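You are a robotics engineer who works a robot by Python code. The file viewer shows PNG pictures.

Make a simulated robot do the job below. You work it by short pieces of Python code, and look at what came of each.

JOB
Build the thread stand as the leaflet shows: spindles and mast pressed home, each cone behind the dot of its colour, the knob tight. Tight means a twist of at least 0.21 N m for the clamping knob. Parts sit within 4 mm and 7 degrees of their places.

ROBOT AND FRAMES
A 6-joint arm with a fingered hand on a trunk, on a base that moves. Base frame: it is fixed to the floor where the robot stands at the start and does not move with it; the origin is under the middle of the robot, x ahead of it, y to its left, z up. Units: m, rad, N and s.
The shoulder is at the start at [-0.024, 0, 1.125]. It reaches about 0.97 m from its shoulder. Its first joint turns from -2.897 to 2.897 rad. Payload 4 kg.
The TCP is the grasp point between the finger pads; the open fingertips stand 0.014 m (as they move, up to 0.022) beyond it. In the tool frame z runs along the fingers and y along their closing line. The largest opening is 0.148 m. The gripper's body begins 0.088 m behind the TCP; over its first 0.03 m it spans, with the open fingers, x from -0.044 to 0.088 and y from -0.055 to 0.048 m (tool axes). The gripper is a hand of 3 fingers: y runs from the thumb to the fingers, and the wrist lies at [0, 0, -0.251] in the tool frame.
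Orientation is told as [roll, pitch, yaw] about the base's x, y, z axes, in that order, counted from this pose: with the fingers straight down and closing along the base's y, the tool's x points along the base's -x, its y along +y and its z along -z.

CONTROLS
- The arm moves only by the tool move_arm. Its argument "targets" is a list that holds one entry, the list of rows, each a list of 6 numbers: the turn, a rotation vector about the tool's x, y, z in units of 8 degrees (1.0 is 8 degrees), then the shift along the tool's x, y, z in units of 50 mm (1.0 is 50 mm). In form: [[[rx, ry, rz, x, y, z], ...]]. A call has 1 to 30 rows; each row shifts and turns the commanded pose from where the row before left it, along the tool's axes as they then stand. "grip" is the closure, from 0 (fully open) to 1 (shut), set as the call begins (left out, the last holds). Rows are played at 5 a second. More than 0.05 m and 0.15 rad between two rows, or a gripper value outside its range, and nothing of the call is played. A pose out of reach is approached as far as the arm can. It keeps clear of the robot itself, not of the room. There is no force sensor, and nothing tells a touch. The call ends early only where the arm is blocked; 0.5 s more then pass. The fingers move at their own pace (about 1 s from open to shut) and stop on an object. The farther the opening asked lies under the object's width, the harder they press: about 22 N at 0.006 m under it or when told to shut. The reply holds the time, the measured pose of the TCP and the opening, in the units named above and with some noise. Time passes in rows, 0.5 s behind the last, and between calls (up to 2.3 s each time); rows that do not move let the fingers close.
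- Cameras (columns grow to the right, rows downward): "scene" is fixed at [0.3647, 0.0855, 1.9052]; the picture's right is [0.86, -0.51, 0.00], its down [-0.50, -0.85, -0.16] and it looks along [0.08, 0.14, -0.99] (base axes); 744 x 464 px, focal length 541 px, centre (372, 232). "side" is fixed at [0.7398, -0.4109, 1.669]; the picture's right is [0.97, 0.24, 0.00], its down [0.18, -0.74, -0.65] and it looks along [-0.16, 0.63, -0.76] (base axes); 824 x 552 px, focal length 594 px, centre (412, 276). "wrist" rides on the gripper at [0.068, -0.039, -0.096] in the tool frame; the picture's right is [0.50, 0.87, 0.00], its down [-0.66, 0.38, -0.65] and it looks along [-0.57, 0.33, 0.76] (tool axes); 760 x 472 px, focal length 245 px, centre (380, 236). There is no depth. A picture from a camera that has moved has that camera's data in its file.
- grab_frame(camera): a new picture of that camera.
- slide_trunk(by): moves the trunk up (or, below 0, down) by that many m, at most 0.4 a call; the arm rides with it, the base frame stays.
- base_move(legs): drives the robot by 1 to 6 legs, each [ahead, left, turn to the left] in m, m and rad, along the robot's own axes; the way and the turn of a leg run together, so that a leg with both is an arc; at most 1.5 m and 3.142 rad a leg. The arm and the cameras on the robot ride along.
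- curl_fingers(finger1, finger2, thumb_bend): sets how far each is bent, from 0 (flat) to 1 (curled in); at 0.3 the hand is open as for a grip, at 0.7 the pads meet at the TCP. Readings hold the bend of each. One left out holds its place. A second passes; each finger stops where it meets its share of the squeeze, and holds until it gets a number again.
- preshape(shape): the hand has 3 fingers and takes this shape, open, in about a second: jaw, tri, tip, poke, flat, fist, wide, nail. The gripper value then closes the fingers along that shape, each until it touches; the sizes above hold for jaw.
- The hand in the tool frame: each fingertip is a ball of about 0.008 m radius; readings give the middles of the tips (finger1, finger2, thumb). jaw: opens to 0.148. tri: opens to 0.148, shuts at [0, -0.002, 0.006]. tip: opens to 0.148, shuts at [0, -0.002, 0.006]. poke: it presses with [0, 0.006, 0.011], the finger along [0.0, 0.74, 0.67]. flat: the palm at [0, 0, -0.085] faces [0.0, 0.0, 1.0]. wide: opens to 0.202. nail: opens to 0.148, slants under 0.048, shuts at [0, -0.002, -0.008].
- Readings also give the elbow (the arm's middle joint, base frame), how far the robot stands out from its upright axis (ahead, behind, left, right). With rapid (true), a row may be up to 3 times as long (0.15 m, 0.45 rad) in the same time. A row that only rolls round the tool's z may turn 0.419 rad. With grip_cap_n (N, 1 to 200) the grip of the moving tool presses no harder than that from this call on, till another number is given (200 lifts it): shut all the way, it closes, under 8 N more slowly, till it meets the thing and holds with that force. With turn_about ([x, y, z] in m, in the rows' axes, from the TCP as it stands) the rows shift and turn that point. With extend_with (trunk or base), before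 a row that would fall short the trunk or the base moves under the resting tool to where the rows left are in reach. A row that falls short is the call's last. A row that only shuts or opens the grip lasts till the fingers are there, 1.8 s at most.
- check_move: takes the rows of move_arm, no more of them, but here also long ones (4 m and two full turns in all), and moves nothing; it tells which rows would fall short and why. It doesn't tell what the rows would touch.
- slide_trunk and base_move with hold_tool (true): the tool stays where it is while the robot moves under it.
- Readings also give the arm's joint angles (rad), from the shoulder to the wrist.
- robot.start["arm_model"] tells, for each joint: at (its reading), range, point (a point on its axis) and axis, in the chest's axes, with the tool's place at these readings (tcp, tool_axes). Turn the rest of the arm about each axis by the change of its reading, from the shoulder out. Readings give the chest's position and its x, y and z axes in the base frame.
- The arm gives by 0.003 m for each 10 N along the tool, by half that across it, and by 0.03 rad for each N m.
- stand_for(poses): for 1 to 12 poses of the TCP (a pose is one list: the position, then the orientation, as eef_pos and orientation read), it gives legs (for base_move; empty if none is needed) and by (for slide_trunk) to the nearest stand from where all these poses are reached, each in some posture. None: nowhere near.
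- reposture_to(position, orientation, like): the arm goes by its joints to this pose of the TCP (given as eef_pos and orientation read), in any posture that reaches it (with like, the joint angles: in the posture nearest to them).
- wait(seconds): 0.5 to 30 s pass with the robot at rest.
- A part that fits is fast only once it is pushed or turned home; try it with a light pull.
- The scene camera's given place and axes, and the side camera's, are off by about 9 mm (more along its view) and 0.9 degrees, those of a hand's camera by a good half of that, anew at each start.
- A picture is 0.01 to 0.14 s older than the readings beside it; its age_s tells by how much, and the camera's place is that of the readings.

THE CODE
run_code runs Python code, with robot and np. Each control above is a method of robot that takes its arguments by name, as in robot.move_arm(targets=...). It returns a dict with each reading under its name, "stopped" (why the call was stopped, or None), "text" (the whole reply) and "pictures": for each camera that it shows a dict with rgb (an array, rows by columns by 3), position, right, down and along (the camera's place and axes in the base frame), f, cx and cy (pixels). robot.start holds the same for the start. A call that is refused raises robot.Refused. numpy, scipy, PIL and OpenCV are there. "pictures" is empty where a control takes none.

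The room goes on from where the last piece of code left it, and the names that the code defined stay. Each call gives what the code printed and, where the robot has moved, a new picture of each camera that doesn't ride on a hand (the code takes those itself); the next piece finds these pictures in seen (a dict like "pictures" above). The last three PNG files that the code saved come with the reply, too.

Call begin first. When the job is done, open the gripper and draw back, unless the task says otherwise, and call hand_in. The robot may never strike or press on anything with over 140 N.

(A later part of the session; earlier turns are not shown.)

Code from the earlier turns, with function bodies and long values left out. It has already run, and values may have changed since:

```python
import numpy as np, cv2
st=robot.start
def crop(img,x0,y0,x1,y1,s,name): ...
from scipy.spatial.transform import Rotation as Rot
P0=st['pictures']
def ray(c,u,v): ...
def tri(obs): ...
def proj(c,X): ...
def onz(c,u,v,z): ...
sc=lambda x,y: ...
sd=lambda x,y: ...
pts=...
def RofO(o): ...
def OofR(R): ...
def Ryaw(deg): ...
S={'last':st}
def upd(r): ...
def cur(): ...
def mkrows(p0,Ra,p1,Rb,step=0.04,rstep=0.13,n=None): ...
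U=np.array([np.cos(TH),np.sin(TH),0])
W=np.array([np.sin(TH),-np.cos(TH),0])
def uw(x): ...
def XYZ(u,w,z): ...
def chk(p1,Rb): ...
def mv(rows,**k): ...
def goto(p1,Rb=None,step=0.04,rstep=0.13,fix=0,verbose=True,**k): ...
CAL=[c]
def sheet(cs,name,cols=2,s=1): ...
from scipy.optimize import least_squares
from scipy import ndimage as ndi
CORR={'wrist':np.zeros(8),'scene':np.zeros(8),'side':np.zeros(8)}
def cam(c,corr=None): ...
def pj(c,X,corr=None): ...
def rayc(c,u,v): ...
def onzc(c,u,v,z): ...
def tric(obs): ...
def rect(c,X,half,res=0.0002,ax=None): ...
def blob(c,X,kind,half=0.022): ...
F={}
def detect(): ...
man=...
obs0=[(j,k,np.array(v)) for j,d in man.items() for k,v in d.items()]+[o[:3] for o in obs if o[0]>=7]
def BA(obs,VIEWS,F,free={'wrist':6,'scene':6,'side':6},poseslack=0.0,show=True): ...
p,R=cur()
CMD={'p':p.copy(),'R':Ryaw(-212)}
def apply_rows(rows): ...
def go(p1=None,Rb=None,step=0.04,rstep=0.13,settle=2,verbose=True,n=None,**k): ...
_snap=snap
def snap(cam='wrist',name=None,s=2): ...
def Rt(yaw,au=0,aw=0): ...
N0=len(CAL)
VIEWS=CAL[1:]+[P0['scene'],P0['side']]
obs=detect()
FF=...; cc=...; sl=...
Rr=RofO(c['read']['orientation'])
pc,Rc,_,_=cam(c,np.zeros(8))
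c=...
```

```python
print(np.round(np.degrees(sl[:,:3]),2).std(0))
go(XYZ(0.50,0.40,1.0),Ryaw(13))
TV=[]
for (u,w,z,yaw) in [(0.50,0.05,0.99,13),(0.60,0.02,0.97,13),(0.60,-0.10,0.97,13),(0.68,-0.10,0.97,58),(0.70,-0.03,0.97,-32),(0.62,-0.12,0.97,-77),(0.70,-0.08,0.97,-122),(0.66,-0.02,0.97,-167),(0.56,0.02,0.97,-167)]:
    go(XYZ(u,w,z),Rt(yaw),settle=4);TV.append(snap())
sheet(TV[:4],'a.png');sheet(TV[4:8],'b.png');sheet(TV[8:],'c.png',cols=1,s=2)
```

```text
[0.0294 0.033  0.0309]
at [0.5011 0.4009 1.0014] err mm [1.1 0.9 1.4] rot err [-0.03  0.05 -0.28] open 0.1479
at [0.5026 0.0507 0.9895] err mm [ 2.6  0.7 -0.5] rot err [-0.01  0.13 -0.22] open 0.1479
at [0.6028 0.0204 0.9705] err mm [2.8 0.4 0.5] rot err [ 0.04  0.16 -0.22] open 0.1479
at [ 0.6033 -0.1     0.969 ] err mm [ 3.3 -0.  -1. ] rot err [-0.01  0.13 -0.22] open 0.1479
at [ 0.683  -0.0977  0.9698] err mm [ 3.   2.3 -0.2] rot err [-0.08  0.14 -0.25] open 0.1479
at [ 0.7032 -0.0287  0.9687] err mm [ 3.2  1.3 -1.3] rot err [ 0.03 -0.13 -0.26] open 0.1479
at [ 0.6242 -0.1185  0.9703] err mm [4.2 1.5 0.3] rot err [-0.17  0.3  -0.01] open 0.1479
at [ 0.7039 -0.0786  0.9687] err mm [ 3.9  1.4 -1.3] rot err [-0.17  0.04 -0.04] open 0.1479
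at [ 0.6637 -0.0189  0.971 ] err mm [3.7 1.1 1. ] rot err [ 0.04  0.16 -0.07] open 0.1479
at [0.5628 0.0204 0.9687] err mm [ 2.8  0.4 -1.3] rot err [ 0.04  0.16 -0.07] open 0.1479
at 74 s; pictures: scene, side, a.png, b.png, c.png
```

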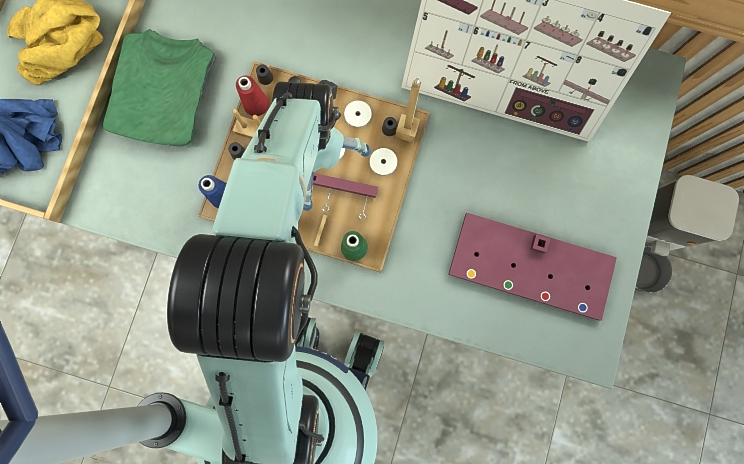

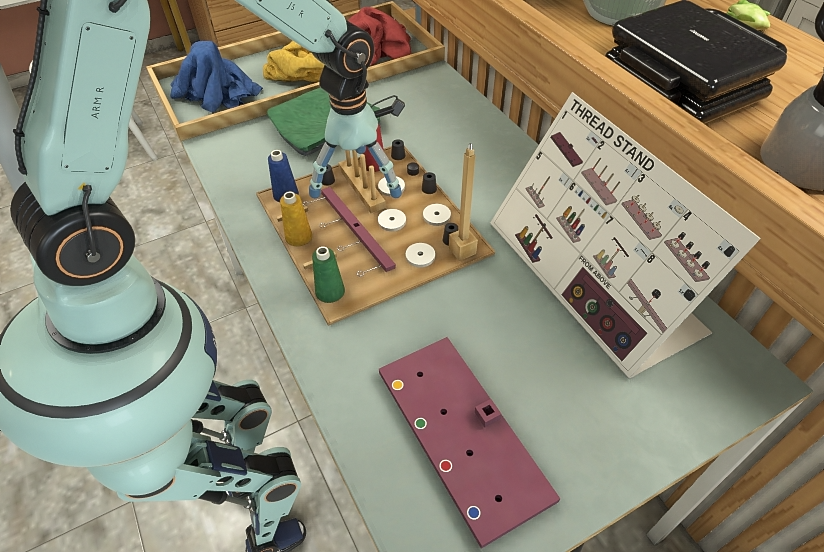

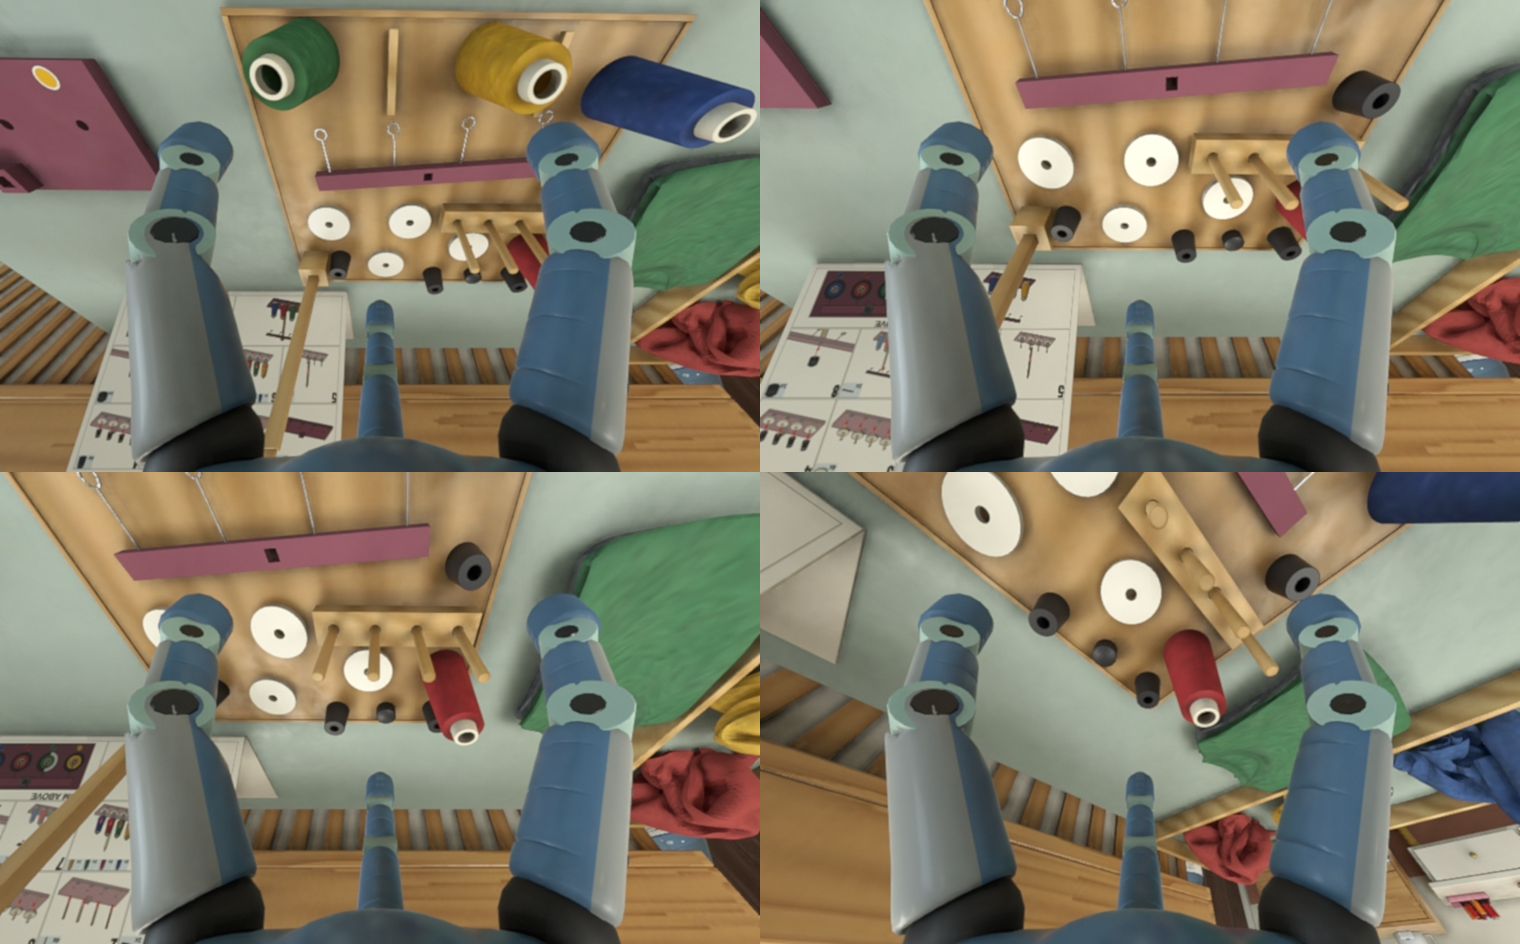

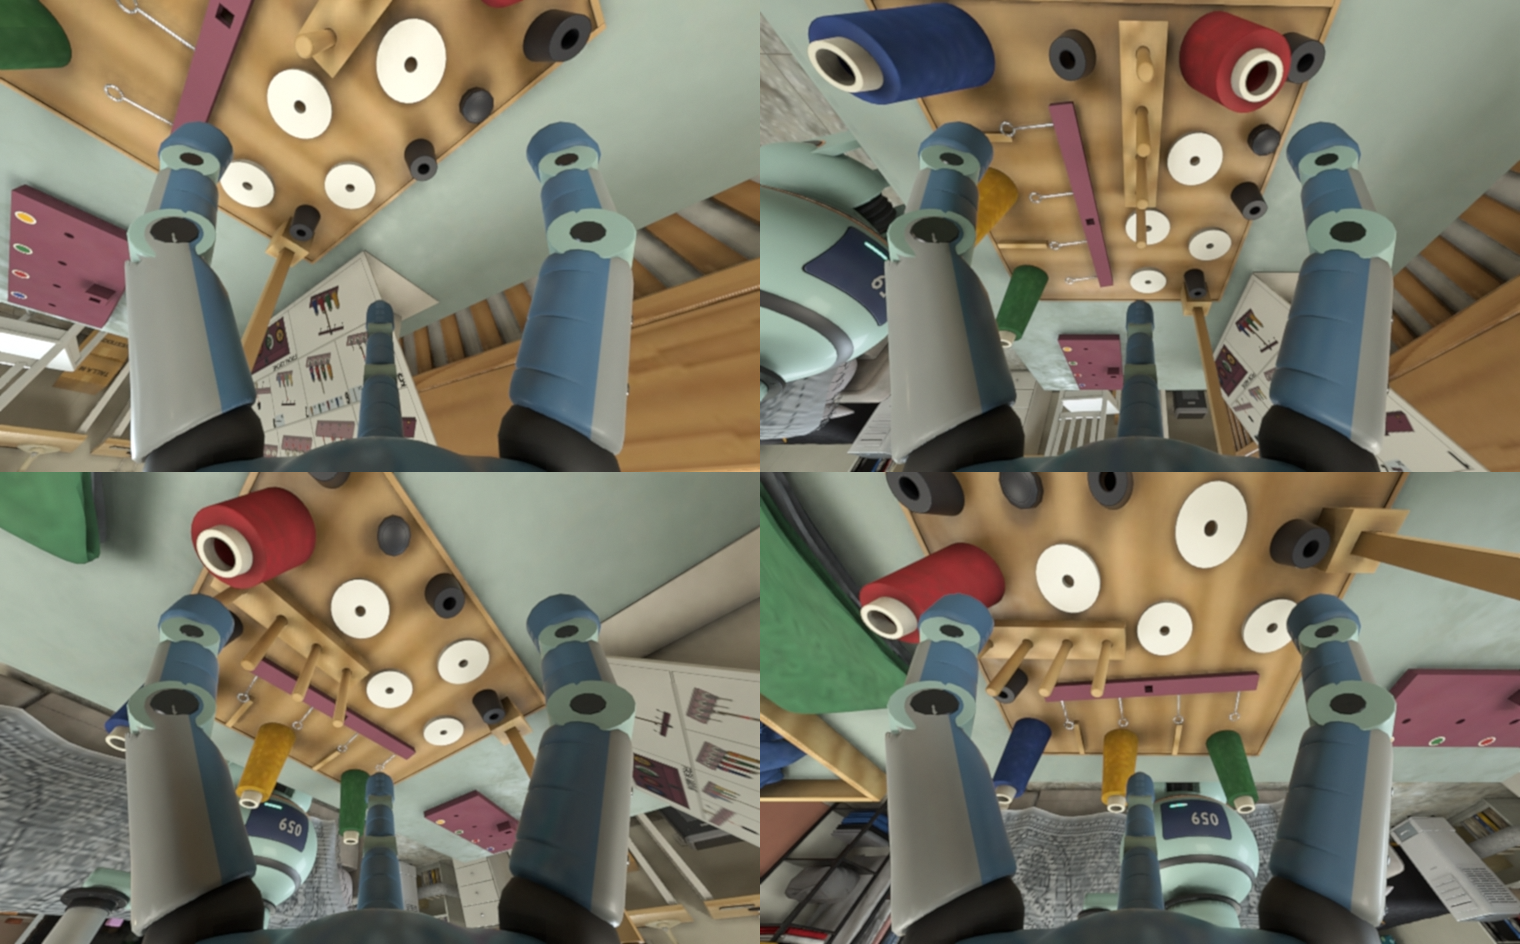

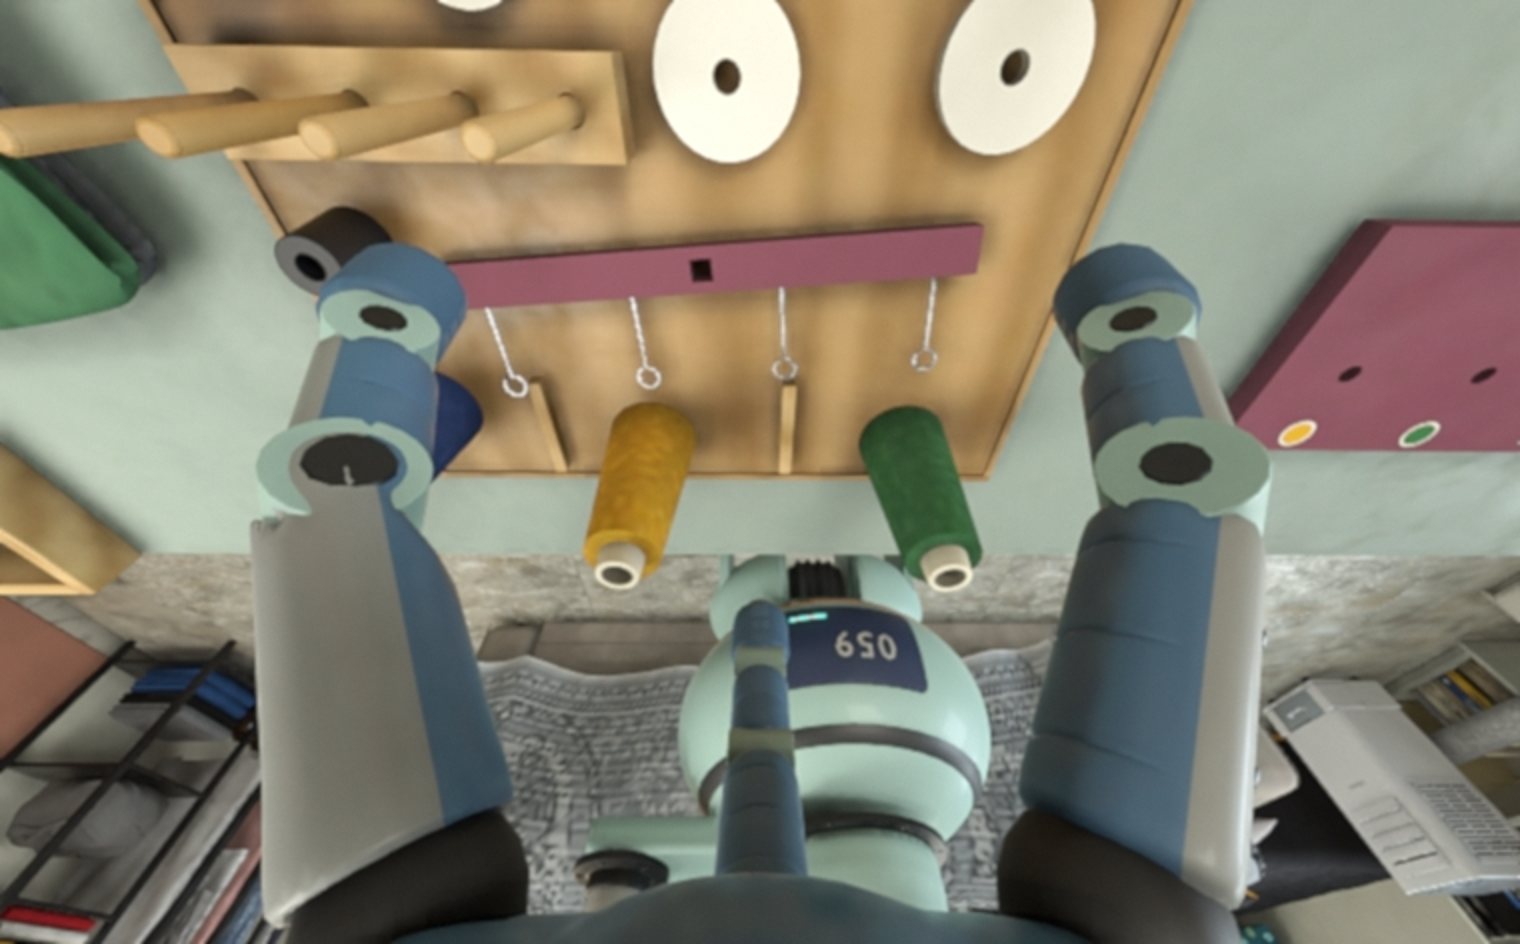

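```python
def resync(cs):
    def res(x):
        Rx=Rot.from_rotvec(x[:3]).as_matrix();o=[]
        for c in cs:
            p,R=c['cmd'];o+=list((Rx@(p-CMD['p'])+CMD['p']+x[3:]-c['read']['eef_pos'])/0.0006)
            o+=list(Rot.from_matrix(Rx@R@RofO(c['read']['orientation']).T).as_rotvec()/0.0025)
        return o
    s=least_squares(res,np.zeros(6),x_scale=0.001);print('resync',np.degrees(s.x[:3]),s.x[3:]*1000,np.reshape(s.fun,(-1,6)).std(0)*[.6,.6,.6,.14,.14,.14])
    CMD['p']=CMD['p']+s.x[3:];CMD['R']=Rot.from_rotvec(s.x[:3]).as_matrix()@CMD['R']
resync(CAL[N0:]+TV)
man={0:dict(D4=(328.5,223),D2=(409.5,222),D3=(386,264.5),G=(271,76.5),Y=(543,86),B=(733,125),bar=(428,177),S4=(475,273),A2=(435,287.5),A3=(338,272)),
1:dict(D4=(286,164.5),D2=(391,161.5),D3=(364.5,225.5),bar=(411.5,83.5),S4=(476,205),S3=(532.5,205.5),S1=(643,206),A4=(621,101),A2=(426,256),A1=(528,252.5),A3=(302,231.5)),
2:dict(D2=(279,161.5),D3=(272,225),bar=(272,83),S4=(318,205.5),S3=(373.5,206),S2=(429,206),S1=(484.5,206.5),A4=(474,100),A2=(334.5,256),R=(465.5,264.5)),
3:dict(D2=(222,42),D1=(371,122),A4=(542,112),A2=(283.5,150),A1=(388.5,228),R=(446,244),S1=(512,198),S4=(396,42)),
4:dict(D1=(410.5,64.5),D2=(299.5,106),D3=(349.5,187.5),D4=(247,186),A1=(569.5,38),A2=(423.5,168),A3=(301,230),bar=(223.5,14)),
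5:dict(D1=(434.5,160),D3=(449.5,245),D4=(388,282),B=(77,66),R=(497,76),A4=(308,60),A1=(546,60),A2=(494.5,209.5),bar=(330,221.5),A3=(438,292)),
6:dict(D1=(359.5,138.5),D2=(389,218),D3=(463,191),D4=(443,260),R=(219,80),A2=(449,131),A3=(492,243),Y=(249,331),G=(351,368)),
7:dict(D1=(307.5,108),D2=(404.5,158),D3=(450.5,55.5),D4=(512,156),A3=(551,77),bar=(388.5,217),Y=(357.5,337),G=(486.5,337),R=(120,147)),
8:dict(D2=(363.5,38),D4=(507.5,33.5),bar=(350.5,135),A4=(155,133),Y=(309.5,287),G=(474,287),S4=(239,71),S3=(158,70),S2=(78,69))}
fix={'R':'red','B':'blue','Y':'yel','G':'green','S1':'sp1','S2':'sp2','S3':'sp3','S4':'sp4','D1':'d1','D2':'d2','D3':'d3','D4':'d4','A1':'a1','A2':'a2','A3':'a3','A4':'a4','bar':'bar'}
for k in fix:
    o=[(TV[j],*d[k]) for j,d in man.items() if k in d]
    x,e=tric(o);F[k]=x
    x2,e2=tric([(P0['scene'],*(np.array(pts[fix[k]][0])-.5)),(P0['side'],*(np.array(pts[fix[k]][1])-.5))])
    print(k,uw(x),e,'fixed',np.round((uw(x2)-uw(x))*1000,1),e2[0])
```

```text
resync [-0.0178 -0.13   -0.2764] [ 2.4346  1.251  -0.2551] [0.6658 0.5197 0.6442 0.116  0.1293 0.152 ]
R [ 0.6856 -0.1773  0.9168] [0.52 0.88 1.29 0.57 1.67] fixed [-3.5  4.   2.9] 0.01
B [ 0.4727 -0.1807  0.9173] [0.52 0.52] fixed [-2.1  4.3  3. ] 0.16
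Y [ 0.4497 -0.0454  0.919 ] [0.3  1.32 0.82 0.58] fixed [-2.2  1.3  1.2] 0.11
G [0.4466 0.1164 0.9171] [2.37 2.25 1.33 0.46] fixed [-1.   1.1  3.2] 0.38
S1 [ 0.6263 -0.1794  0.9115] [1.55 0.43 1.95] fixed [-3.7  6.2  3. ] 0.2
S2 [ 0.6247 -0.1369  0.9121] [0.96 0.96] fixed [-1.7  4.   0.8] 0.22
S3 [ 0.6246 -0.0951  0.9128] [0.61 0.79 1.36] fixed [-1.9  4.1 -0.1] 0.09
S4 [ 0.625  -0.0522  0.9131] [1.35 0.83 2.06 2.22 1.45] fixed [-2.7  2.6 -0.8] 0.3
D1 [ 0.684  -0.085   0.8146] [0.13 1.68 0.7  0.22 1.13] fixed [-3.5  2.1  2.9] 0.29
D2 [0.644  0.0088 0.8316] [18.2  15.55 16.24 71.19  9.74  7.98  2.27  9.68] fixed [-11.4   2.  -14.7] 0.01
D3 [0.7241 0.0409 0.8145] [1.26 1.22 1.1  2.07 0.87 1.6  0.45] fixed [-3.1  2.1  2.2] 0.25
D4 [0.6382 0.1234 0.8143] [1.76 1.36 1.16 1.77 0.86 0.31 1.29] fixed [-2.2  0.5  1.6] 0.05
A1 [ 0.7495 -0.1759  0.8398] [0.26 1.32 1.73 0.72] fixed [-5.2  4.5  6.2] 0.2
A2 [ 0.7527 -0.0401  0.8417] [2.28 1.52 1.58 0.39 1.98 0.67 1.64] fixed [-3.5  2.5  3.3] 0.49
A3 [0.7132 0.1151 0.8401] [1.16 1.13 1.47 2.54 0.54 1.4 ] fixed [-2.8  1.4  5.3] 0.26
A4 [ 0.5699 -0.1765  0.8432] [1.66 0.99 1.34 1.51 1.17] fixed [-2.6  3.7  2.5] 0.24
bar [ 0.5613 -0.0069  0.8208] [0.29 1.12 1.11 1.   1.43 0.25 1.55] fixed [-1.9  2.9  1.2] 0.48
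at 74 s; pictures: none, as the robot has not moved
```

```python
man[3]['D3']=man[3].pop('D2')
F['D2']=tric([(TV[j],*d['D2']) for j,d in man.items() if 'D2' in d])[0]
def holeblob(c,X,rr,half,frac=0.5,ecc=1.5,ch=None):
    im,G,uv=rect(c,X,half);H,Wd=c['rgb'].shape[:2]
    valid=(uv[...,0]>1)&(uv[...,0]<Wd-2)&(uv[...,1]>1)&(uv[...,1]<H-2)
    if not valid.all(): return None
    g=im.astype(float).mean(-1) if ch is None else im[...,ch].astype(float)
    n=g.shape[0]//2;yy,xx=np.mgrid[-n:n+1,-n:n+1];r=np.hypot(xx,yy)*0.0002
    lo=np.percentile(g[r<rr[0]],40);hi=np.percentile(g[(r>rr[0])&(r<rr[1]+0.003)],85)
    m=g<lo+frac*(hi-lo);lab,k=ndi.label(m)
    if lab[n,n]==0: return None
    mm=ndi.binary_fill_holes(lab==lab[n,n]);r=np.sqrt(mm.sum()/np.pi)*0.0002
    if not rr[0]<r<rr[1] or mm[0].any() or mm[-1].any() or mm[:,0].any() or mm[:,-1].any(): return None
    ev=np.linalg.eigvalsh(np.cov(G[mm][:,:2].T))
    if ev[1]/ev[0]>ecc: return None
    return G[mm].mean(0),r
spec={'D':((0.0035,0.007),0.012,0.65),'A':((0.0035,0.007),0.010,0.6),'R':((0.005,0.0095),0.014,0.7)}
for k in 'BYG': spec[k]=spec['R']
VIEWS=CAL[1:]+TV+[P0['scene'],P0['side']]
def detect2():
    ob=detect();rad={}
    for j,c in enumerate(VIEWS):
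        for k,X in F.items():
            if k[0] not in spec: continue
            if c['cam']=='wrist':
                p,R,_,_=cam(c)
                if (X-p)@R[:,2]<0.05 or np.linalg.norm(X-p)>0.36 or (p-X)[2]/np.linalg.norm(X-p)<0.5: continue
            b=holeblob(c,X,*spec[k[0]])
            if b is not None: ob.append((j,k,pj(c,b[0]),b[1],b[0]));rad.setdefault(k,[]).append(b[1])
    print({k:(len(v),round(np.median(v)*1000,2)) for k,v in rad.items()})
    return ob
obs=detect2()
cc,FF,r,sl=BA(obs,VIEWS,F,poseslack=3)
for k in FF: print(k,uw(FF[k]))
for o,e in zip(obs,r):
    if np.abs(e).max()>0.4: print(o[0],o[1],e)
```

```text
{'Y': (4, np.float64(7.61)), 'G': (4, np.float64(7.64)), 'D2': (9, np.float64(5.53)), 'D4': (7, np.float64(5.63)), 'D3': (8, np.float64(5.61)), 'A2': (8, np.float64(5.75)), 'A3': (5, np.float64(5.86)), 'A4': (7, np.float64(5.87)), 'R': (7, np.float64(7.64)), 'D1': (7, np.float64(5.58)), 'A1': (5, np.float64(5.8)), 'B': (3, np.float64(7.58))}
rms 0.041598851809973546 max 0.13625205798481943
wrist [-0.3579  0.1485  0.0525] [-0.5575 -2.5379 -2.2209] [0. 0.]
scene [-0.4963  0.2539  0.3024] [ -1.5176  -3.1762 -14.6409] [0. 0.]
side [-0.276  -0.6376  0.4803] [ -7.0227  -0.6111 -11.0716] [0. 0.]
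A1 [ 0.7484 -0.1747  0.843 ]
A2 [ 0.7524 -0.0392  0.843 ]
A3 [0.7129 0.1155 0.8431]
A4 [ 0.5704 -0.1766  0.8431]
B [ 0.4732 -0.1809  0.9189]
D1 [ 0.6836 -0.0851  0.8151]
D2 [0.6349 0.0089 0.8149]
D3 [0.7237 0.0417 0.8151]
D4 [0.6377 0.1232 0.8148]
G [0.4463 0.1155 0.9186]
R [ 0.6856 -0.1763  0.9189]
Y [ 0.4492 -0.0477  0.9188]
d0 [0.4598 0.3604 0.8179]
d1 [0.4587 0.4383 0.8178]
d2 [0.4577 0.5163 0.8179]
d3 [0.4566 0.5943 0.8178]
h0 [0.5018 0.3609 0.8175]
h1 [0.5007 0.4389 0.8174]
h2 [0.4997 0.5169 0.8174]
h3 [0.4987 0.5949 0.8173]
at 74 s; pictures: none, as the robot has not moved
```

```python
CORR.update(cc);F.update(FF)
AM=st['arm_model']
def FK(q,rd,jac=False):
    Rc=np.array(rd['chest axes']).T;uu,_,vt=np.linalg.svd(Rc);Rc=uu@vt;pc=np.array(rd['chest position'])
    R=np.eye(3);t=np.zeros(3);ax=[];pt=[]
    for i in range(7):
        a=np.array(AM['axis'][i]);p=np.array(AM['point'][i])
        if np.linalg.norm(a)<.5: continue
        a=a/np.linalg.norm(a);ax.append(Rc@R@a);pt.append(Rc@(R@p+t)+pc)
        Ri=Rot.from_rotvec(a*(q[i]-AM['at'][i])).as_matrix();t=t+R@(p-Ri@p);R=R@Ri
    P=Rc@(R@np.array(AM['tcp'])+t)+pc;RR=Rc@R@np.array(AM['tool_axes']).T
    if jac: return P,RR,np.array([np.r_[np.cross(a,P-p),a] for a,p in zip(ax,pt)]).T
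    return P,RR
# nominal camera in tool
Ts=[];Rs=[]
for c in VIEWS[:-2]:
    Rr=RofO(c['read']['orientation']);pc,Rc,_,_=cam(c,np.zeros(8));Ts.append(Rr.T@(pc-c['read']['eef_pos']));Rs.append(Rr.T@Rc)
print(np.mean(Ts,0),np.std(Ts,0));Tn=np.mean(Ts,0);Rn=Rot.from_matrix(Rs).mean().as_matrix();print(np.degrees(Rot.from_matrix([Rn.T@x for x in Rs]).as_rotvec()).std(0))
def handeye():
    co=CORR['wrist'];return Tn+Rn@co[3:6],Rn@Rot.from_rotvec(co[:3]).as_matrix()
Th,Rh=handeye();print(Th)
for j,c in enumerate(VIEWS[:-2]):
    co=CORR['wrist'].copy();co[:6]+=sl[j];p2,R2,_,_=cam(c,co);Rt_=R2@Rh.T;pt=p2-Rt_@Th
    rd=c['read'];P,RR=FK(rd['joint angles'],rd);Rr=RofO(rd['orientation'])
    print(j,'true-read',np.round(uw(pt-rd['eef_pos'])*1000,1),np.round(np.degrees(uw(Rot.from_matrix(Rt_@Rr.T).as_rotvec())),2),' FK-read',np.round(uw(P-rd['eef_pos'])*1000,1),np.round(np.degrees(uw(Rot.from_matrix(RR@Rr.T).as_rotvec())),2))
```

```text
[ 0.0677 -0.0391 -0.0966] [0.001  0.0009 0.0007]
[0.0916 0.0599 0.0718]
[ 0.0704 -0.0412 -0.0966]
0 true-read [ 0.4  1.2 -0.4] [ 0.06 -0.1   0.02]  FK-read [0.7 0.2 0.7] [ 0.   -0.08  0.07]
1 true-read [-0.2  0.2 -0.4] [-0.03  0.09 -0.  ]  FK-read [-0.3 -0.3  0.4] [-0.04 -0.   -0.08]
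2 true-read [ 0.  -0.2 -0.8] [-0.09  0.05  0.05]  FK-read [-0.2 -1.4 -0.1] [-0.04 -0.02  0.07]
3 true-read [-0.7  1.1 -0.7] [ 0.13 -0.   -0.04]  FK-read [-1.3 -0.2 -0.4] [ 0.13 -0.11 -0.  ]
4 true-read [-0.1  0.4  0.1] [-0.15 -0.01  0.02]  FK-read [-0.2  0.1  1. ] [-0.15 -0.02 -0.05]
5 true-read [1.1 1.5 0.2] [-0.08  0.01  0.08]  FK-read [1.1 1.2 1.6] [-0.2   0.03  0.04]
6 true-read [0.4 1.1 0.4] [ 0.06 -0.08  0.06]  FK-read [ 1.  -0.4  1.4] [ 0.1  -0.1   0.03]
7 true-read [-0.8 -0.6 -0.1] [-0.02  0.1   0.07]  FK-read [-0.7 -1.8  1.2] [-0.02  0.1   0.01]
8 true-read [0.3 1.  0.5] [ 0.   -0.07  0.01]  FK-read [-0.1 -0.4  1. ] [ 0.06 -0.08 -0.11]
9 true-read [0.6 0.8 0.4] [-0.01  0.15 -0.01]  FK-read [ 1.2 -0.3  1.6] [-0.11  0.18  0.03]
10 true-read [0.2 0.2 0.6] [ 0.08 -0.05  0.08]  FK-read [0.8 0.1 1.8] [-0.   -0.01  0.11]
11 true-read [1.  0.6 0.6] [ 0.06 -0.05 -0.1 ]  FK-read [ 0.6 -0.2  0.9] [ 0.09 -0.09 -0.08]
12 true-read [-0.2 -0.1 -0. ] [-0.07  0.05  0.09]  FK-read [-0.4 -0.5  0.4] [-0.01  0.01  0.02]
13 true-read [-0.5  0.7  0.1] [0.05 0.15 0.06]  FK-read [-0.3 -0.2  0.3] [0.02 0.05 0.06]
14 true-read [ 0.6  0.8 -0.4] [ 0.    0.06 -0.15]  FK-read [0.5 0.9 0.9] [-0.13  0.05 -0.21]
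15 true-read [-0.6  0.4  0.1] [ 0.09 -0.04 -0.01]  FK-read [-0.5 -0.2  1.2] [0.02 0.01 0.06]
16 true-read [-0.7  0.5 -0.1] [-0.06  0.02  0.04]  FK-read [-0.9  0.1  0.5] [-0.   -0.   -0.02]
17 true-read [-0.5  0.9 -0.3] [0.01 0.   0.  ]  FK-read [-0.7 -0.   1. ] [-0.02  0.03  0.06]
18 true-read [ 0.5  0.3 -1. ] [-0.02  0.03  0.02]  FK-read [ 0.4 -0.4 -0.6] [ 0.02 -0.07 -0.06]
19 true-read [-0.5  0.2  0.2] [-0.   0.1  0. ]  FK-read [ 0.2 -1.4  1.5] [0.   0.09 0.  ]
20 true-read [-1.5  0.3 -0.1] [-0.13  0.04 -0.08]  FK-read [-1.  -0.   0.1] [-0.09 -0.   -0.01]
21 true-read [-0.8  0.4  0.4] [-0.04  0.04 -0.01]  FK-read [-0.5 -0.7  1. ] [ 0.01  0.04 -0.07]
22 true-read [-0.   0.7 -0.7] [-0.05 -0.04 -0.03]  FK-read [ 0.5 -1.1  0.4] [-0.12  0.07 -0.07]
23 true-read [0.  0.6 1. ] [ 0.    0.07 -0.03]  FK-read [ 0.3 -0.1  1.5] [-0.08  0.08 -0.07]
24 true-read [-0.6  1.6 -0.7] [-0.   -0.04 -0.02]  FK-read [-0.8  0.4 -0.5] [-0.03 -0.1  -0.09]
25 true-read [-1.1  1.6  1.1] [ 0.06  0.13 -0.11]  FK-read [-0.9 -0.2  1.3] [ 0.02  0.14 -0.12]
26 true-read [-0.2  1.4 -0.2] [-0.01  0.09 -0.03]  FK-read [-0.1  0.4  0.2] [-0.07  0.08 -0.1 ]
27 true-read [0.1 1.7 0.7] [-0.02  0.11 -0.  ]  FK-read [0.6 0.4 1.8] [-0.05  0.19 -0.06]
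at 74 s; pictures: none, as the robot has not moved
```

```python
def d6(pa,Ra,pb,Rb): return np.r_[uw(pa-pb)*1000,np.degrees(uw(Rot.from_matrix(Ra@Rb.T).as_rotvec()))]
E={'read':[],'fk':[],'cam':[],'cmd':[]}
for j,c in enumerate(VIEWS[:-2]):
    co=CORR['wrist'].copy();co[:6]+=sl[j];p2,R2,_,_=cam(c,co);Rt_=R2@Rh.T;pt=p2-Rt_@Th;c['true']=(pt,Rt_)
    rd=c['read'];P,RR=FK(rd['joint angles'],rd);Rr=RofO(rd['orientation'])
    p3,R3,_,_=cam(c);R3=R3@Rh.T;p3=p3-R3@Th
    E['read'].append(d6(pt,Rt_,np.array(rd['eef_pos']),Rr));E['fk'].append(d6(pt,Rt_,P,RR));E['cam'].append(d6(pt,Rt_,p3,R3))
    if 'cmd' in c: E['cmd'].append(d6(pt,Rt_,*c['cmd']))
for k in E: print(k,np.mean(E[k],0),np.std(E[k],0))
print(np.round(E['cmd'],2))
print(np.round(E['cam'],2))
```

```text
read [-0.1351  0.6918  0.022  -0.0067  0.029  -0.0009] [0.6022 0.5634 0.5301 0.0642 0.0706 0.0573]
fk [-0.1029  0.9149 -0.7729  0.0174  0.0128  0.0221] [0.3525 0.4923 0.4085 0.0558 0.0527 0.0526]
cam [ 0.0183 -0.0004  0.0006 -0.0039  0.0029 -0.0015] [0.5031 0.5984 0.3799 0.0355 0.0272 0.042 ]
cmd [ 1.3162  1.437   0.2541 -0.0705  0.1392 -0.2061] [1.3762 0.8227 0.5984 0.1019 0.1151 0.1272]
[[ 1.01  1.54  0.83 -0.31  0.14 -0.17]
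 [-0.01  1.45  1.03  0.01 -0.09 -0.05]
 [ 0.25  1.24  0.45 -0.   -0.03 -0.28]
 [ 0.17  0.19  0.63 -0.13  0.2  -0.25]
 [ 0.76  1.08  1.02 -0.08  0.24  0.05]
 [ 0.51  0.89  0.26 -0.18  0.32 -0.23]
 [-0.74  1.24  1.2   0.01  0.03 -0.49]
 [ 0.37  1.43  0.32 -0.18  0.03 -0.23]
 [ 0.08  0.71 -0.02 -0.23  0.04 -0.17]
 [-0.05  0.79  0.79 -0.05  0.08 -0.22]
 [ 0.25  0.93  0.61  0.14  0.28 -0.15]
 [ 0.08  1.28  0.33 -0.02  0.09 -0.47]
 [ 2.05  0.81 -0.3  -0.01  0.23 -0.22]
 [ 1.35  0.75  0.44 -0.09  0.19 -0.3 ]
 [ 2.46  0.41 -0.62 -0.05  0.17 -0.24]
 [ 3.    2.99 -0.92 -0.13  0.1  -0.28]
 [ 3.22  1.84 -0.3   0.03 -0.05 -0.28]
 [ 3.67  3.09 -0.36 -0.17  0.26 -0.02]
 [ 2.88  2.92 -0.21 -0.1   0.18 -0.15]
 [ 3.48  2.48  0.79  0.03  0.25 -0.11]
 [ 2.85  2.11 -0.61  0.02  0.27 -0.08]]
[[-0.11  0.2   0.29 -0.01 -0.01 -0.03]
 [-0.63 -0.22  0.19 -0.01 -0.03  0.02]
 [-0.23 -0.71 -0.12  0.05 -0.01 -0.01]
 [-0.6  -0.65 -0.28  0.02 -0.03 -0.05]
 [ 0.48  0.79 -0.21 -0.07  0.04 -0.04]
 [-0.8  -0.28 -0.16  0.02 -0.03 -0.  ]
 [ 1.53 -0.15  0.8   0.02  0.07 -0.01]
 [ 0.24 -0.24 -0.19  0.01  0.02 -0.03]
 [-0.12 -0.41 -0.42  0.01  0.02 -0.02]
 [-0.03  0.18  0.06 -0.01 -0.    0.04]
 [ 0.55  0.98 -0.28 -0.08  0.04 -0.01]
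 [ 0.09  0.92 -0.43  0.01  0.    0.01]
 [ 0.71  0.25 -0.7   0.03  0.03 -0.03]
 [ 0.36 -0.94 -0.5   0.05  0.03  0.  ]
 [ 0.17  0.66 -0.08 -0.05  0.01 -0.01]
 [-0.2  -0.14  0.34 -0.01 -0.01  0.08]
 [-0.31 -0.33  0.11  0.03 -0.01  0.03]
 [-0.3  -0.56  0.37  0.03 -0.01  0.09]
 [-0.16  0.56  0.34 -0.02 -0.   -0.01]
 [-0.03  0.02  0.17 -0.01 -0.02  0.01]
 [ 0.39  0.84 -0.37 -0.08  0.02 -0.  ]
 [ 0.58  0.76  0.11 -0.02  0.03 -0.08]
 [-0.57 -0.25  0.54  0.02 -0.01  0.01]
 [ 0.22 -1.46  0.89  0.01 -0.    0.12]
 [-0.2   0.1   0.24 -0.01 -0.01 -0.07]
 [-0.52 -0.3  -0.09  0.02 -0.05 -0.01]
 [-0.53  0.63 -0.21 -0.06 -0.03 -0.01]
 [ 0.56 -0.28 -0.39  0.01  0.05 -0.02]]
at 74 s; pictures: none, as the robot has not moved
```

```python
MB={k:np.mean(E[k],0) for k in E}
def fromuw(v): return U*v[0]+W*v[1]+np.array([0,0,v[2]])
def fused(c=None):
    rd=S['last'] if c is None else c['read']
    L=[(np.array(rd['eef_pos']),RofO(rd['orientation']),'read',1/.56**2),FK(rd['joint angles'],rd)+('fk',1/.42**2)]
    if c is not None:
        p3,R3,_,_=cam(c);R3=R3@Rh.T;L.append((p3-R3@Th,R3,'cam',1/.5**2))
    ws=np.array([l[3] for l in L]);ws/=ws.sum()
    p=sum(w*(l[0]+fromuw(MB[l[2]][:3])/1000) for w,l in zip(ws,L))
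    R=Rot.from_matrix([Rot.from_rotvec(fromuw(np.radians(MB[l[2]][3:]))).as_matrix()@l[1] for l in L]).mean(ws).as_matrix()
    return p,R
def setpose(c,p,R):
    c['tool']=(p,R);c['pose']=(p+R@Th,R@Rh)
_cam=cam
def cam(c,corr=None):
    if corr is None and 'pose' in c: return c['pose'][0],c['pose'][1],c['f'],0.0
    return _cam(c,corr)
for c in VIEWS[:-2]: setpose(c,*c['true'])
def snap(cm='wrist',name=None,s=2):
    c=_snap(cm,name,s);c['cmd']=(CMD['p'].copy(),CMD['R'].copy())
    if cm=='wrist': setpose(c,*fused(c))
    return c
CMD['p']=CMD['p']+fromuw(MB['read'][:3])/1000
def go(p1=None,Rb=None,step=0.04,rstep=0.13,settle=2,verbose=True,n=None,**k):
    if Rb is None: Rb=CMD['R']
    if p1 is None: p1=CMD['p']
    rows=mkrows(CMD['p'],CMD['R'],np.array(p1,float),Rb,step,rstep,n)
    r=mv(rows+[[0.]*6]*settle,**k);apply_rows(rows)
    if r.get('stopped'): print(r['text'])
    if verbose: rep()
    return r
def rep():
    p,R=fused();r=S['last'];d=d6(p,R,CMD['p'],CMD['R'])
    print('at',uw(p),'err',np.round(d[:3],1),np.round(d[3:],2),'open',r['opening'])
def tips(): return np.array(S['last']['fingertips'])
def grip(g,n=3,**k):
    r=mv([[0.]*6]*n,grip=g,**k);print('grip',g,'open',r['opening'],'bend',r['bend'],'tips',np.round(tips()*1000,1).tolist());return r
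go(XYZ(0.52,0.02,1.02),Ryaw(-77));go(XYZ(0.52,0.48,1.05),Ryaw(-47));go(XYZ(0.55,0.52,1.15),Ryaw(-47))
ims=[];wi=[]
for shp in ['jaw','tri','tip','nail']:
    upd(robot.preshape(shape=shp));print(shp)
    for g in [0.5,0.7,0.85]:
        grip(g);s=snap('side');u0,v0=pj(s,CMD['p']).astype(int);ims.append(s['rgb'][v0-110:v0+40,u0-75:u0+75])
    wi.append(snap())
sheet(ims,'a.png',cols=6,s=2);sheet(wi,'b.png')
```

```text
at [0.5204 0.0213 1.02  ] err [0.4 1.3 0. ] [-0.04  0.36 -0.  ] open 0.1479
at [0.5201 0.4808 1.0503] err [0.1 0.8 0.3] [-0.05  0.39 -0.1 ] open 0.1479
at [0.5494 0.5198 1.1515] err [-0.6 -0.2  1.5] [-0.15  0.4  -0.06] open 0.1479
jaw
grip 0.5 open 0.0738 bend [0.5, 0.5, 0.5] tips [[38.1, 22.2, 6.0], [-38.4, 22.3, 5.7], [0.6, -45.1, 6.5]]
grip 0.7 open 0.0435 bend [0.58, 0.58, 0.59] tips [[25.8, 14.2, 5.8], [-25.7, 15.2, 5.7], [0.4, -30.2, 6.7]]
grip 0.85 open 0.0195 bend [0.66, 0.66, 0.65] tips [[12.7, 9.0, 4.7], [-13.1, 8.0, 4.0], [-0.6, -17.1, 4.4]]
tri
grip 0.5 open 0.0731 bend [0.51, 0.51, 0.5] tips [[37.8, 22.0, 5.4], [-38.1, 21.6, 6.4], [0.1, -45.2, 6.2]]
grip 0.7 open 0.0449 bend [0.58, 0.58, 0.58] tips [[25.7, 15.2, 5.0], [-25.3, 15.9, 4.8], [-0.4, -29.7, 5.6]]
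grip 0.85 open 0.0211 bend [0.64, 0.64, 0.65] tips [[15.7, 9.2, 6.3], [-15.5, 8.7, 6.1], [-0.3, -19.1, 5.4]]
tip
grip 0.5 open 0.0733 bend [0.5, 0.5, 0.5] tips [[39.3, 22.0, 6.2], [-38.9, 21.9, 6.3], [0.3, -45.3, 6.1]]
grip 0.7 open 0.0431 bend [0.58, 0.58, 0.58] tips [[26.2, 14.4, 5.9], [-25.9, 14.6, 6.1], [-0.7, -30.4, 6.4]]
grip 0.85 open 0.0217 bend [0.64, 0.64, 0.64] tips [[17.1, 8.6, 6.4], [-17.1, 9.6, 6.2], [-0.2, -18.9, 6.1]]
nail
grip 0.5 open 0.0738 bend [0.5, 0.5, 0.5] tips [[38.9, 21.6, 6.6], [-38.9, 21.9, 6.1], [0.0, -44.1, 6.3]]
grip 0.7 open 0.0467 bend [0.62, 0.62, 0.51] tips [[26.3, 15.4, -7.4], [-27.3, 15.8, -8.2], [-0.4, -30.6, -7.9]]
grip 0.85 open 0.0217 bend [0.7, 0.7, 0.57] tips [[15.9, 9.3, -8.6], [-16.3, 8.5, -7.9], [-0.1, -18.9, -8.3]]
at 106 s; pictures: scene, side, a.png, b.png
```

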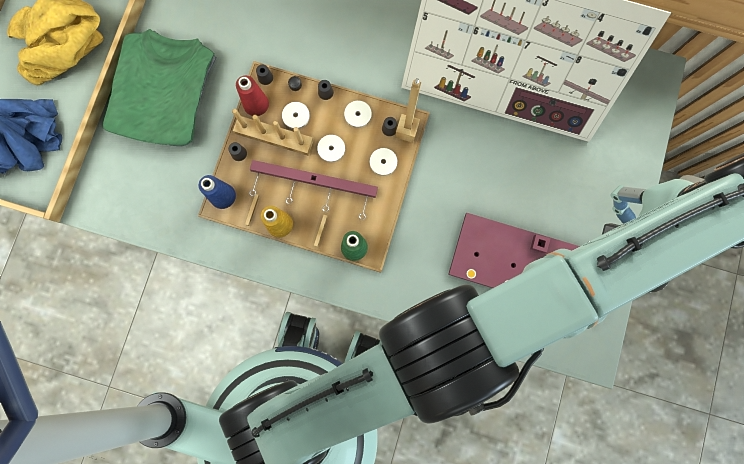

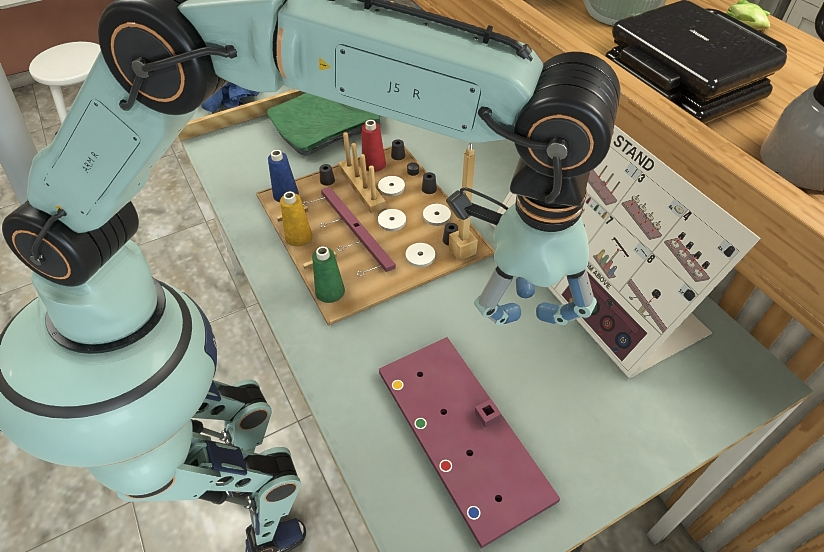

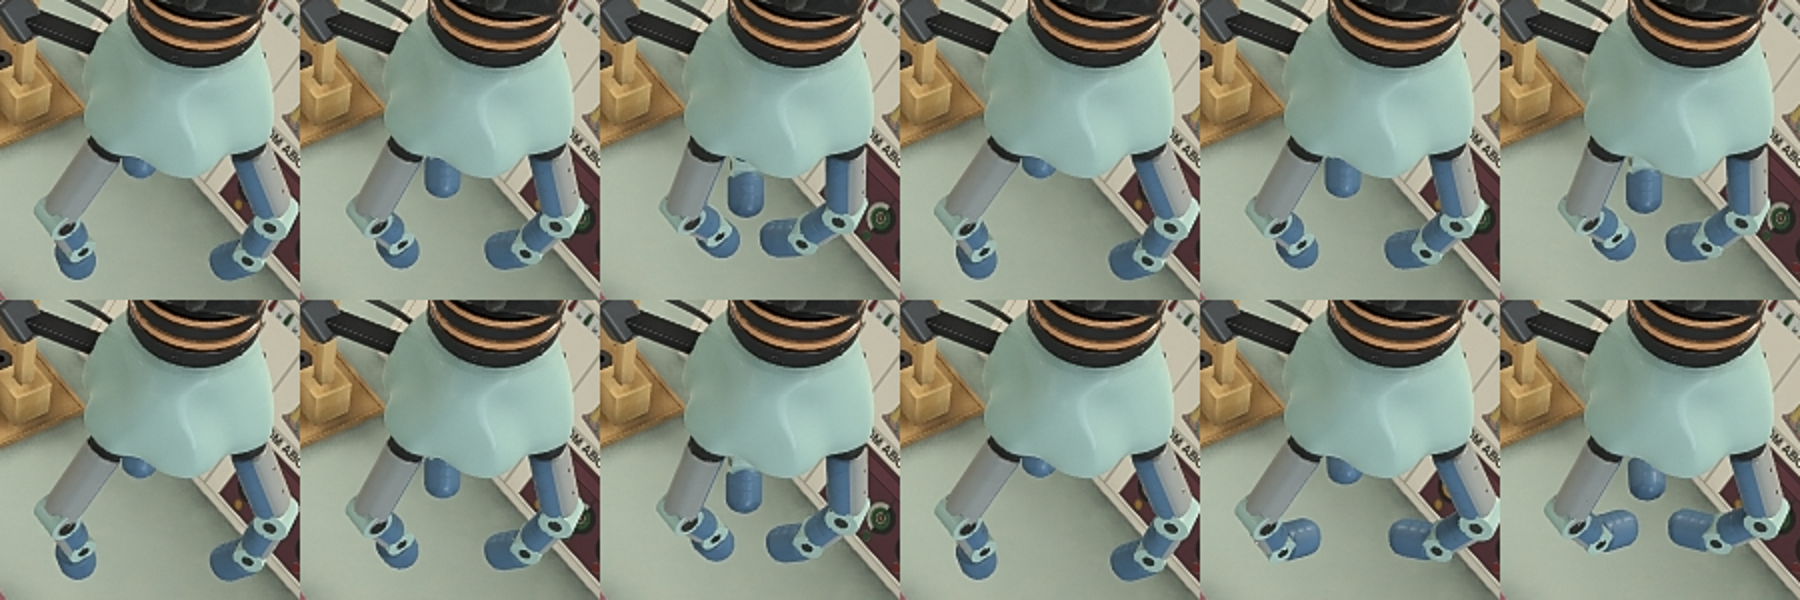

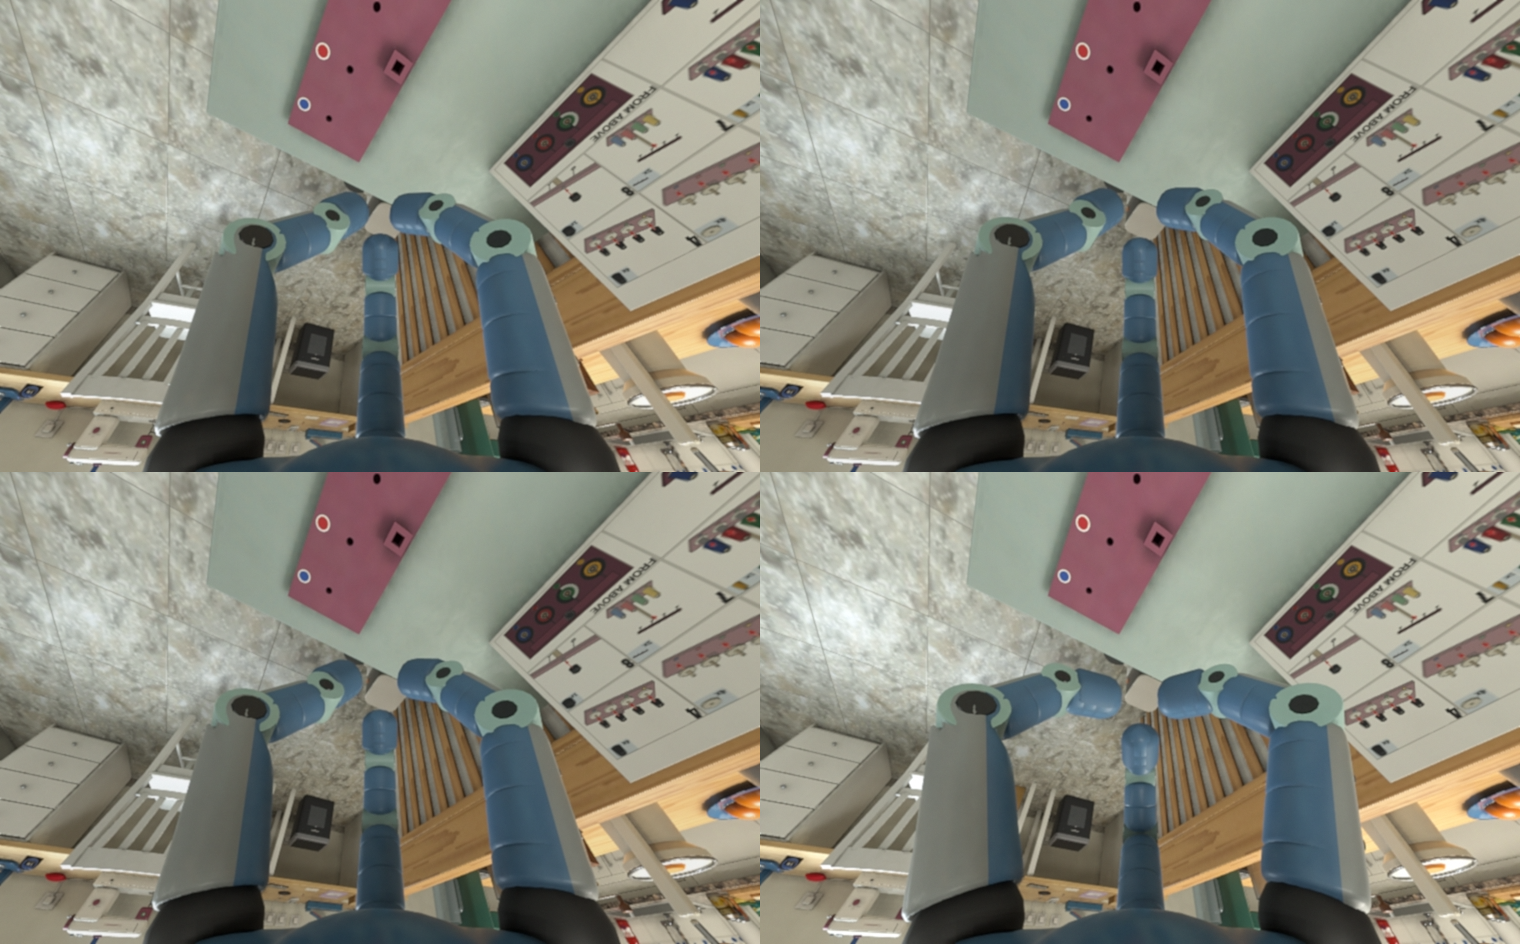

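```python
def rayt(u,v):
    d=Rh@np.array([(u-379.5)/245.1,(v-235.5)/245.1,1]);return Th,d/np.linalg.norm(d)
def pjt(X):
    q=(np.asarray(X)-Th)@Rh;return q[...,:2]/q[...,2:3]*245.1+[379.5,235.5]
for nm,(u,v) in {'pip.85':(251,235),'dip.85':(328,212),'pip open':(175,231),'dip open':(191,159),'base':(205,430)}.items():
    p,d=rayt(u,v);print(nm,(p+d*(0.010-p[0])/d[0])*1000)
upd(robot.preshape(shape='tri'))
def overlay(c,X,half,pts3=[],s=8,circ=[]):
    u0,v0=np.round(pj(c,X)).astype(int);M=np.float32([[s,0,-(u0-half)*s+(s-1)/2],[0,s,-(v0-half)*s+(s-1)/2]])
    im=cv2.warpAffine(c['rgb'],M,(2*half*s,2*half*s),flags=cv2.INTER_CUBIC)
    T=lambda uv:(np.atleast_2d(uv)@M[:,:2].T+M[:,2])
    for P in pts3:
        q=T(pj(c,np.array(P)))
        if len(q)==1: cv2.drawMarker(im,tuple(np.round(q[0]).astype(int).tolist()),(255,0,0),cv2.MARKER_CROSS,12,1)
        else: cv2.polylines(im,[np.round(q*16).astype(np.int32)],False,(0,255,255),1,cv2.LINE_AA,4)
    return im
def circle(X,r,ax=np.array([0,0,1.])):
    a=np.cross(ax,[1,0.01,0]);a/=np.linalg.norm(a);b=np.cross(ax,a);t=np.linspace(0,2*np.pi,49)[:,None]
    return np.array(X)+r*(np.cos(t)*a+np.sin(t)*b)
for k in ['S1','S2','S3','S4']:
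    x,e=tric([(TV[j],*d[k]) for j,d in man.items() if k in d]);print(k,uw(x),e);F[k]=x
ims=[]
for j in [1,2,5,6,7,8]:
    X=(F['S3']+F['S4'])/2-[0,0,0.03]
    ims.append(overlay(TV[j],X,60,[circle(F[k],0.005) for k in['S3','S4','S2']]+[circle([*F[k][:2],0.83],0.005) for k in['S3','S4','S2']],s=5))
sheet(ims,'a.png',cols=3)
```

```text
pip.85 [ 10.     -50.2249 -41.7429]
dip.85 [ 10.     -30.0758 -16.1108]
pip open [ 10.     -65.894  -49.1771]
dip open [ 10.     -77.5862 -19.4496]
base [ 10.     -40.7098 -86.9535]
S1 [ 0.6262 -0.1779  0.9127] [0.46 0.5  0.93]
S2 [ 0.6261 -0.1365  0.9119] [0.4 0.4]
S3 [ 0.6256 -0.0946  0.9125] [0.23 0.32 0.52]
S4 [ 0.6252 -0.0517  0.9133] [1.38 0.59 1.53 1.24 0.35]
at 107 s; pictures: scene, side, a.png
```

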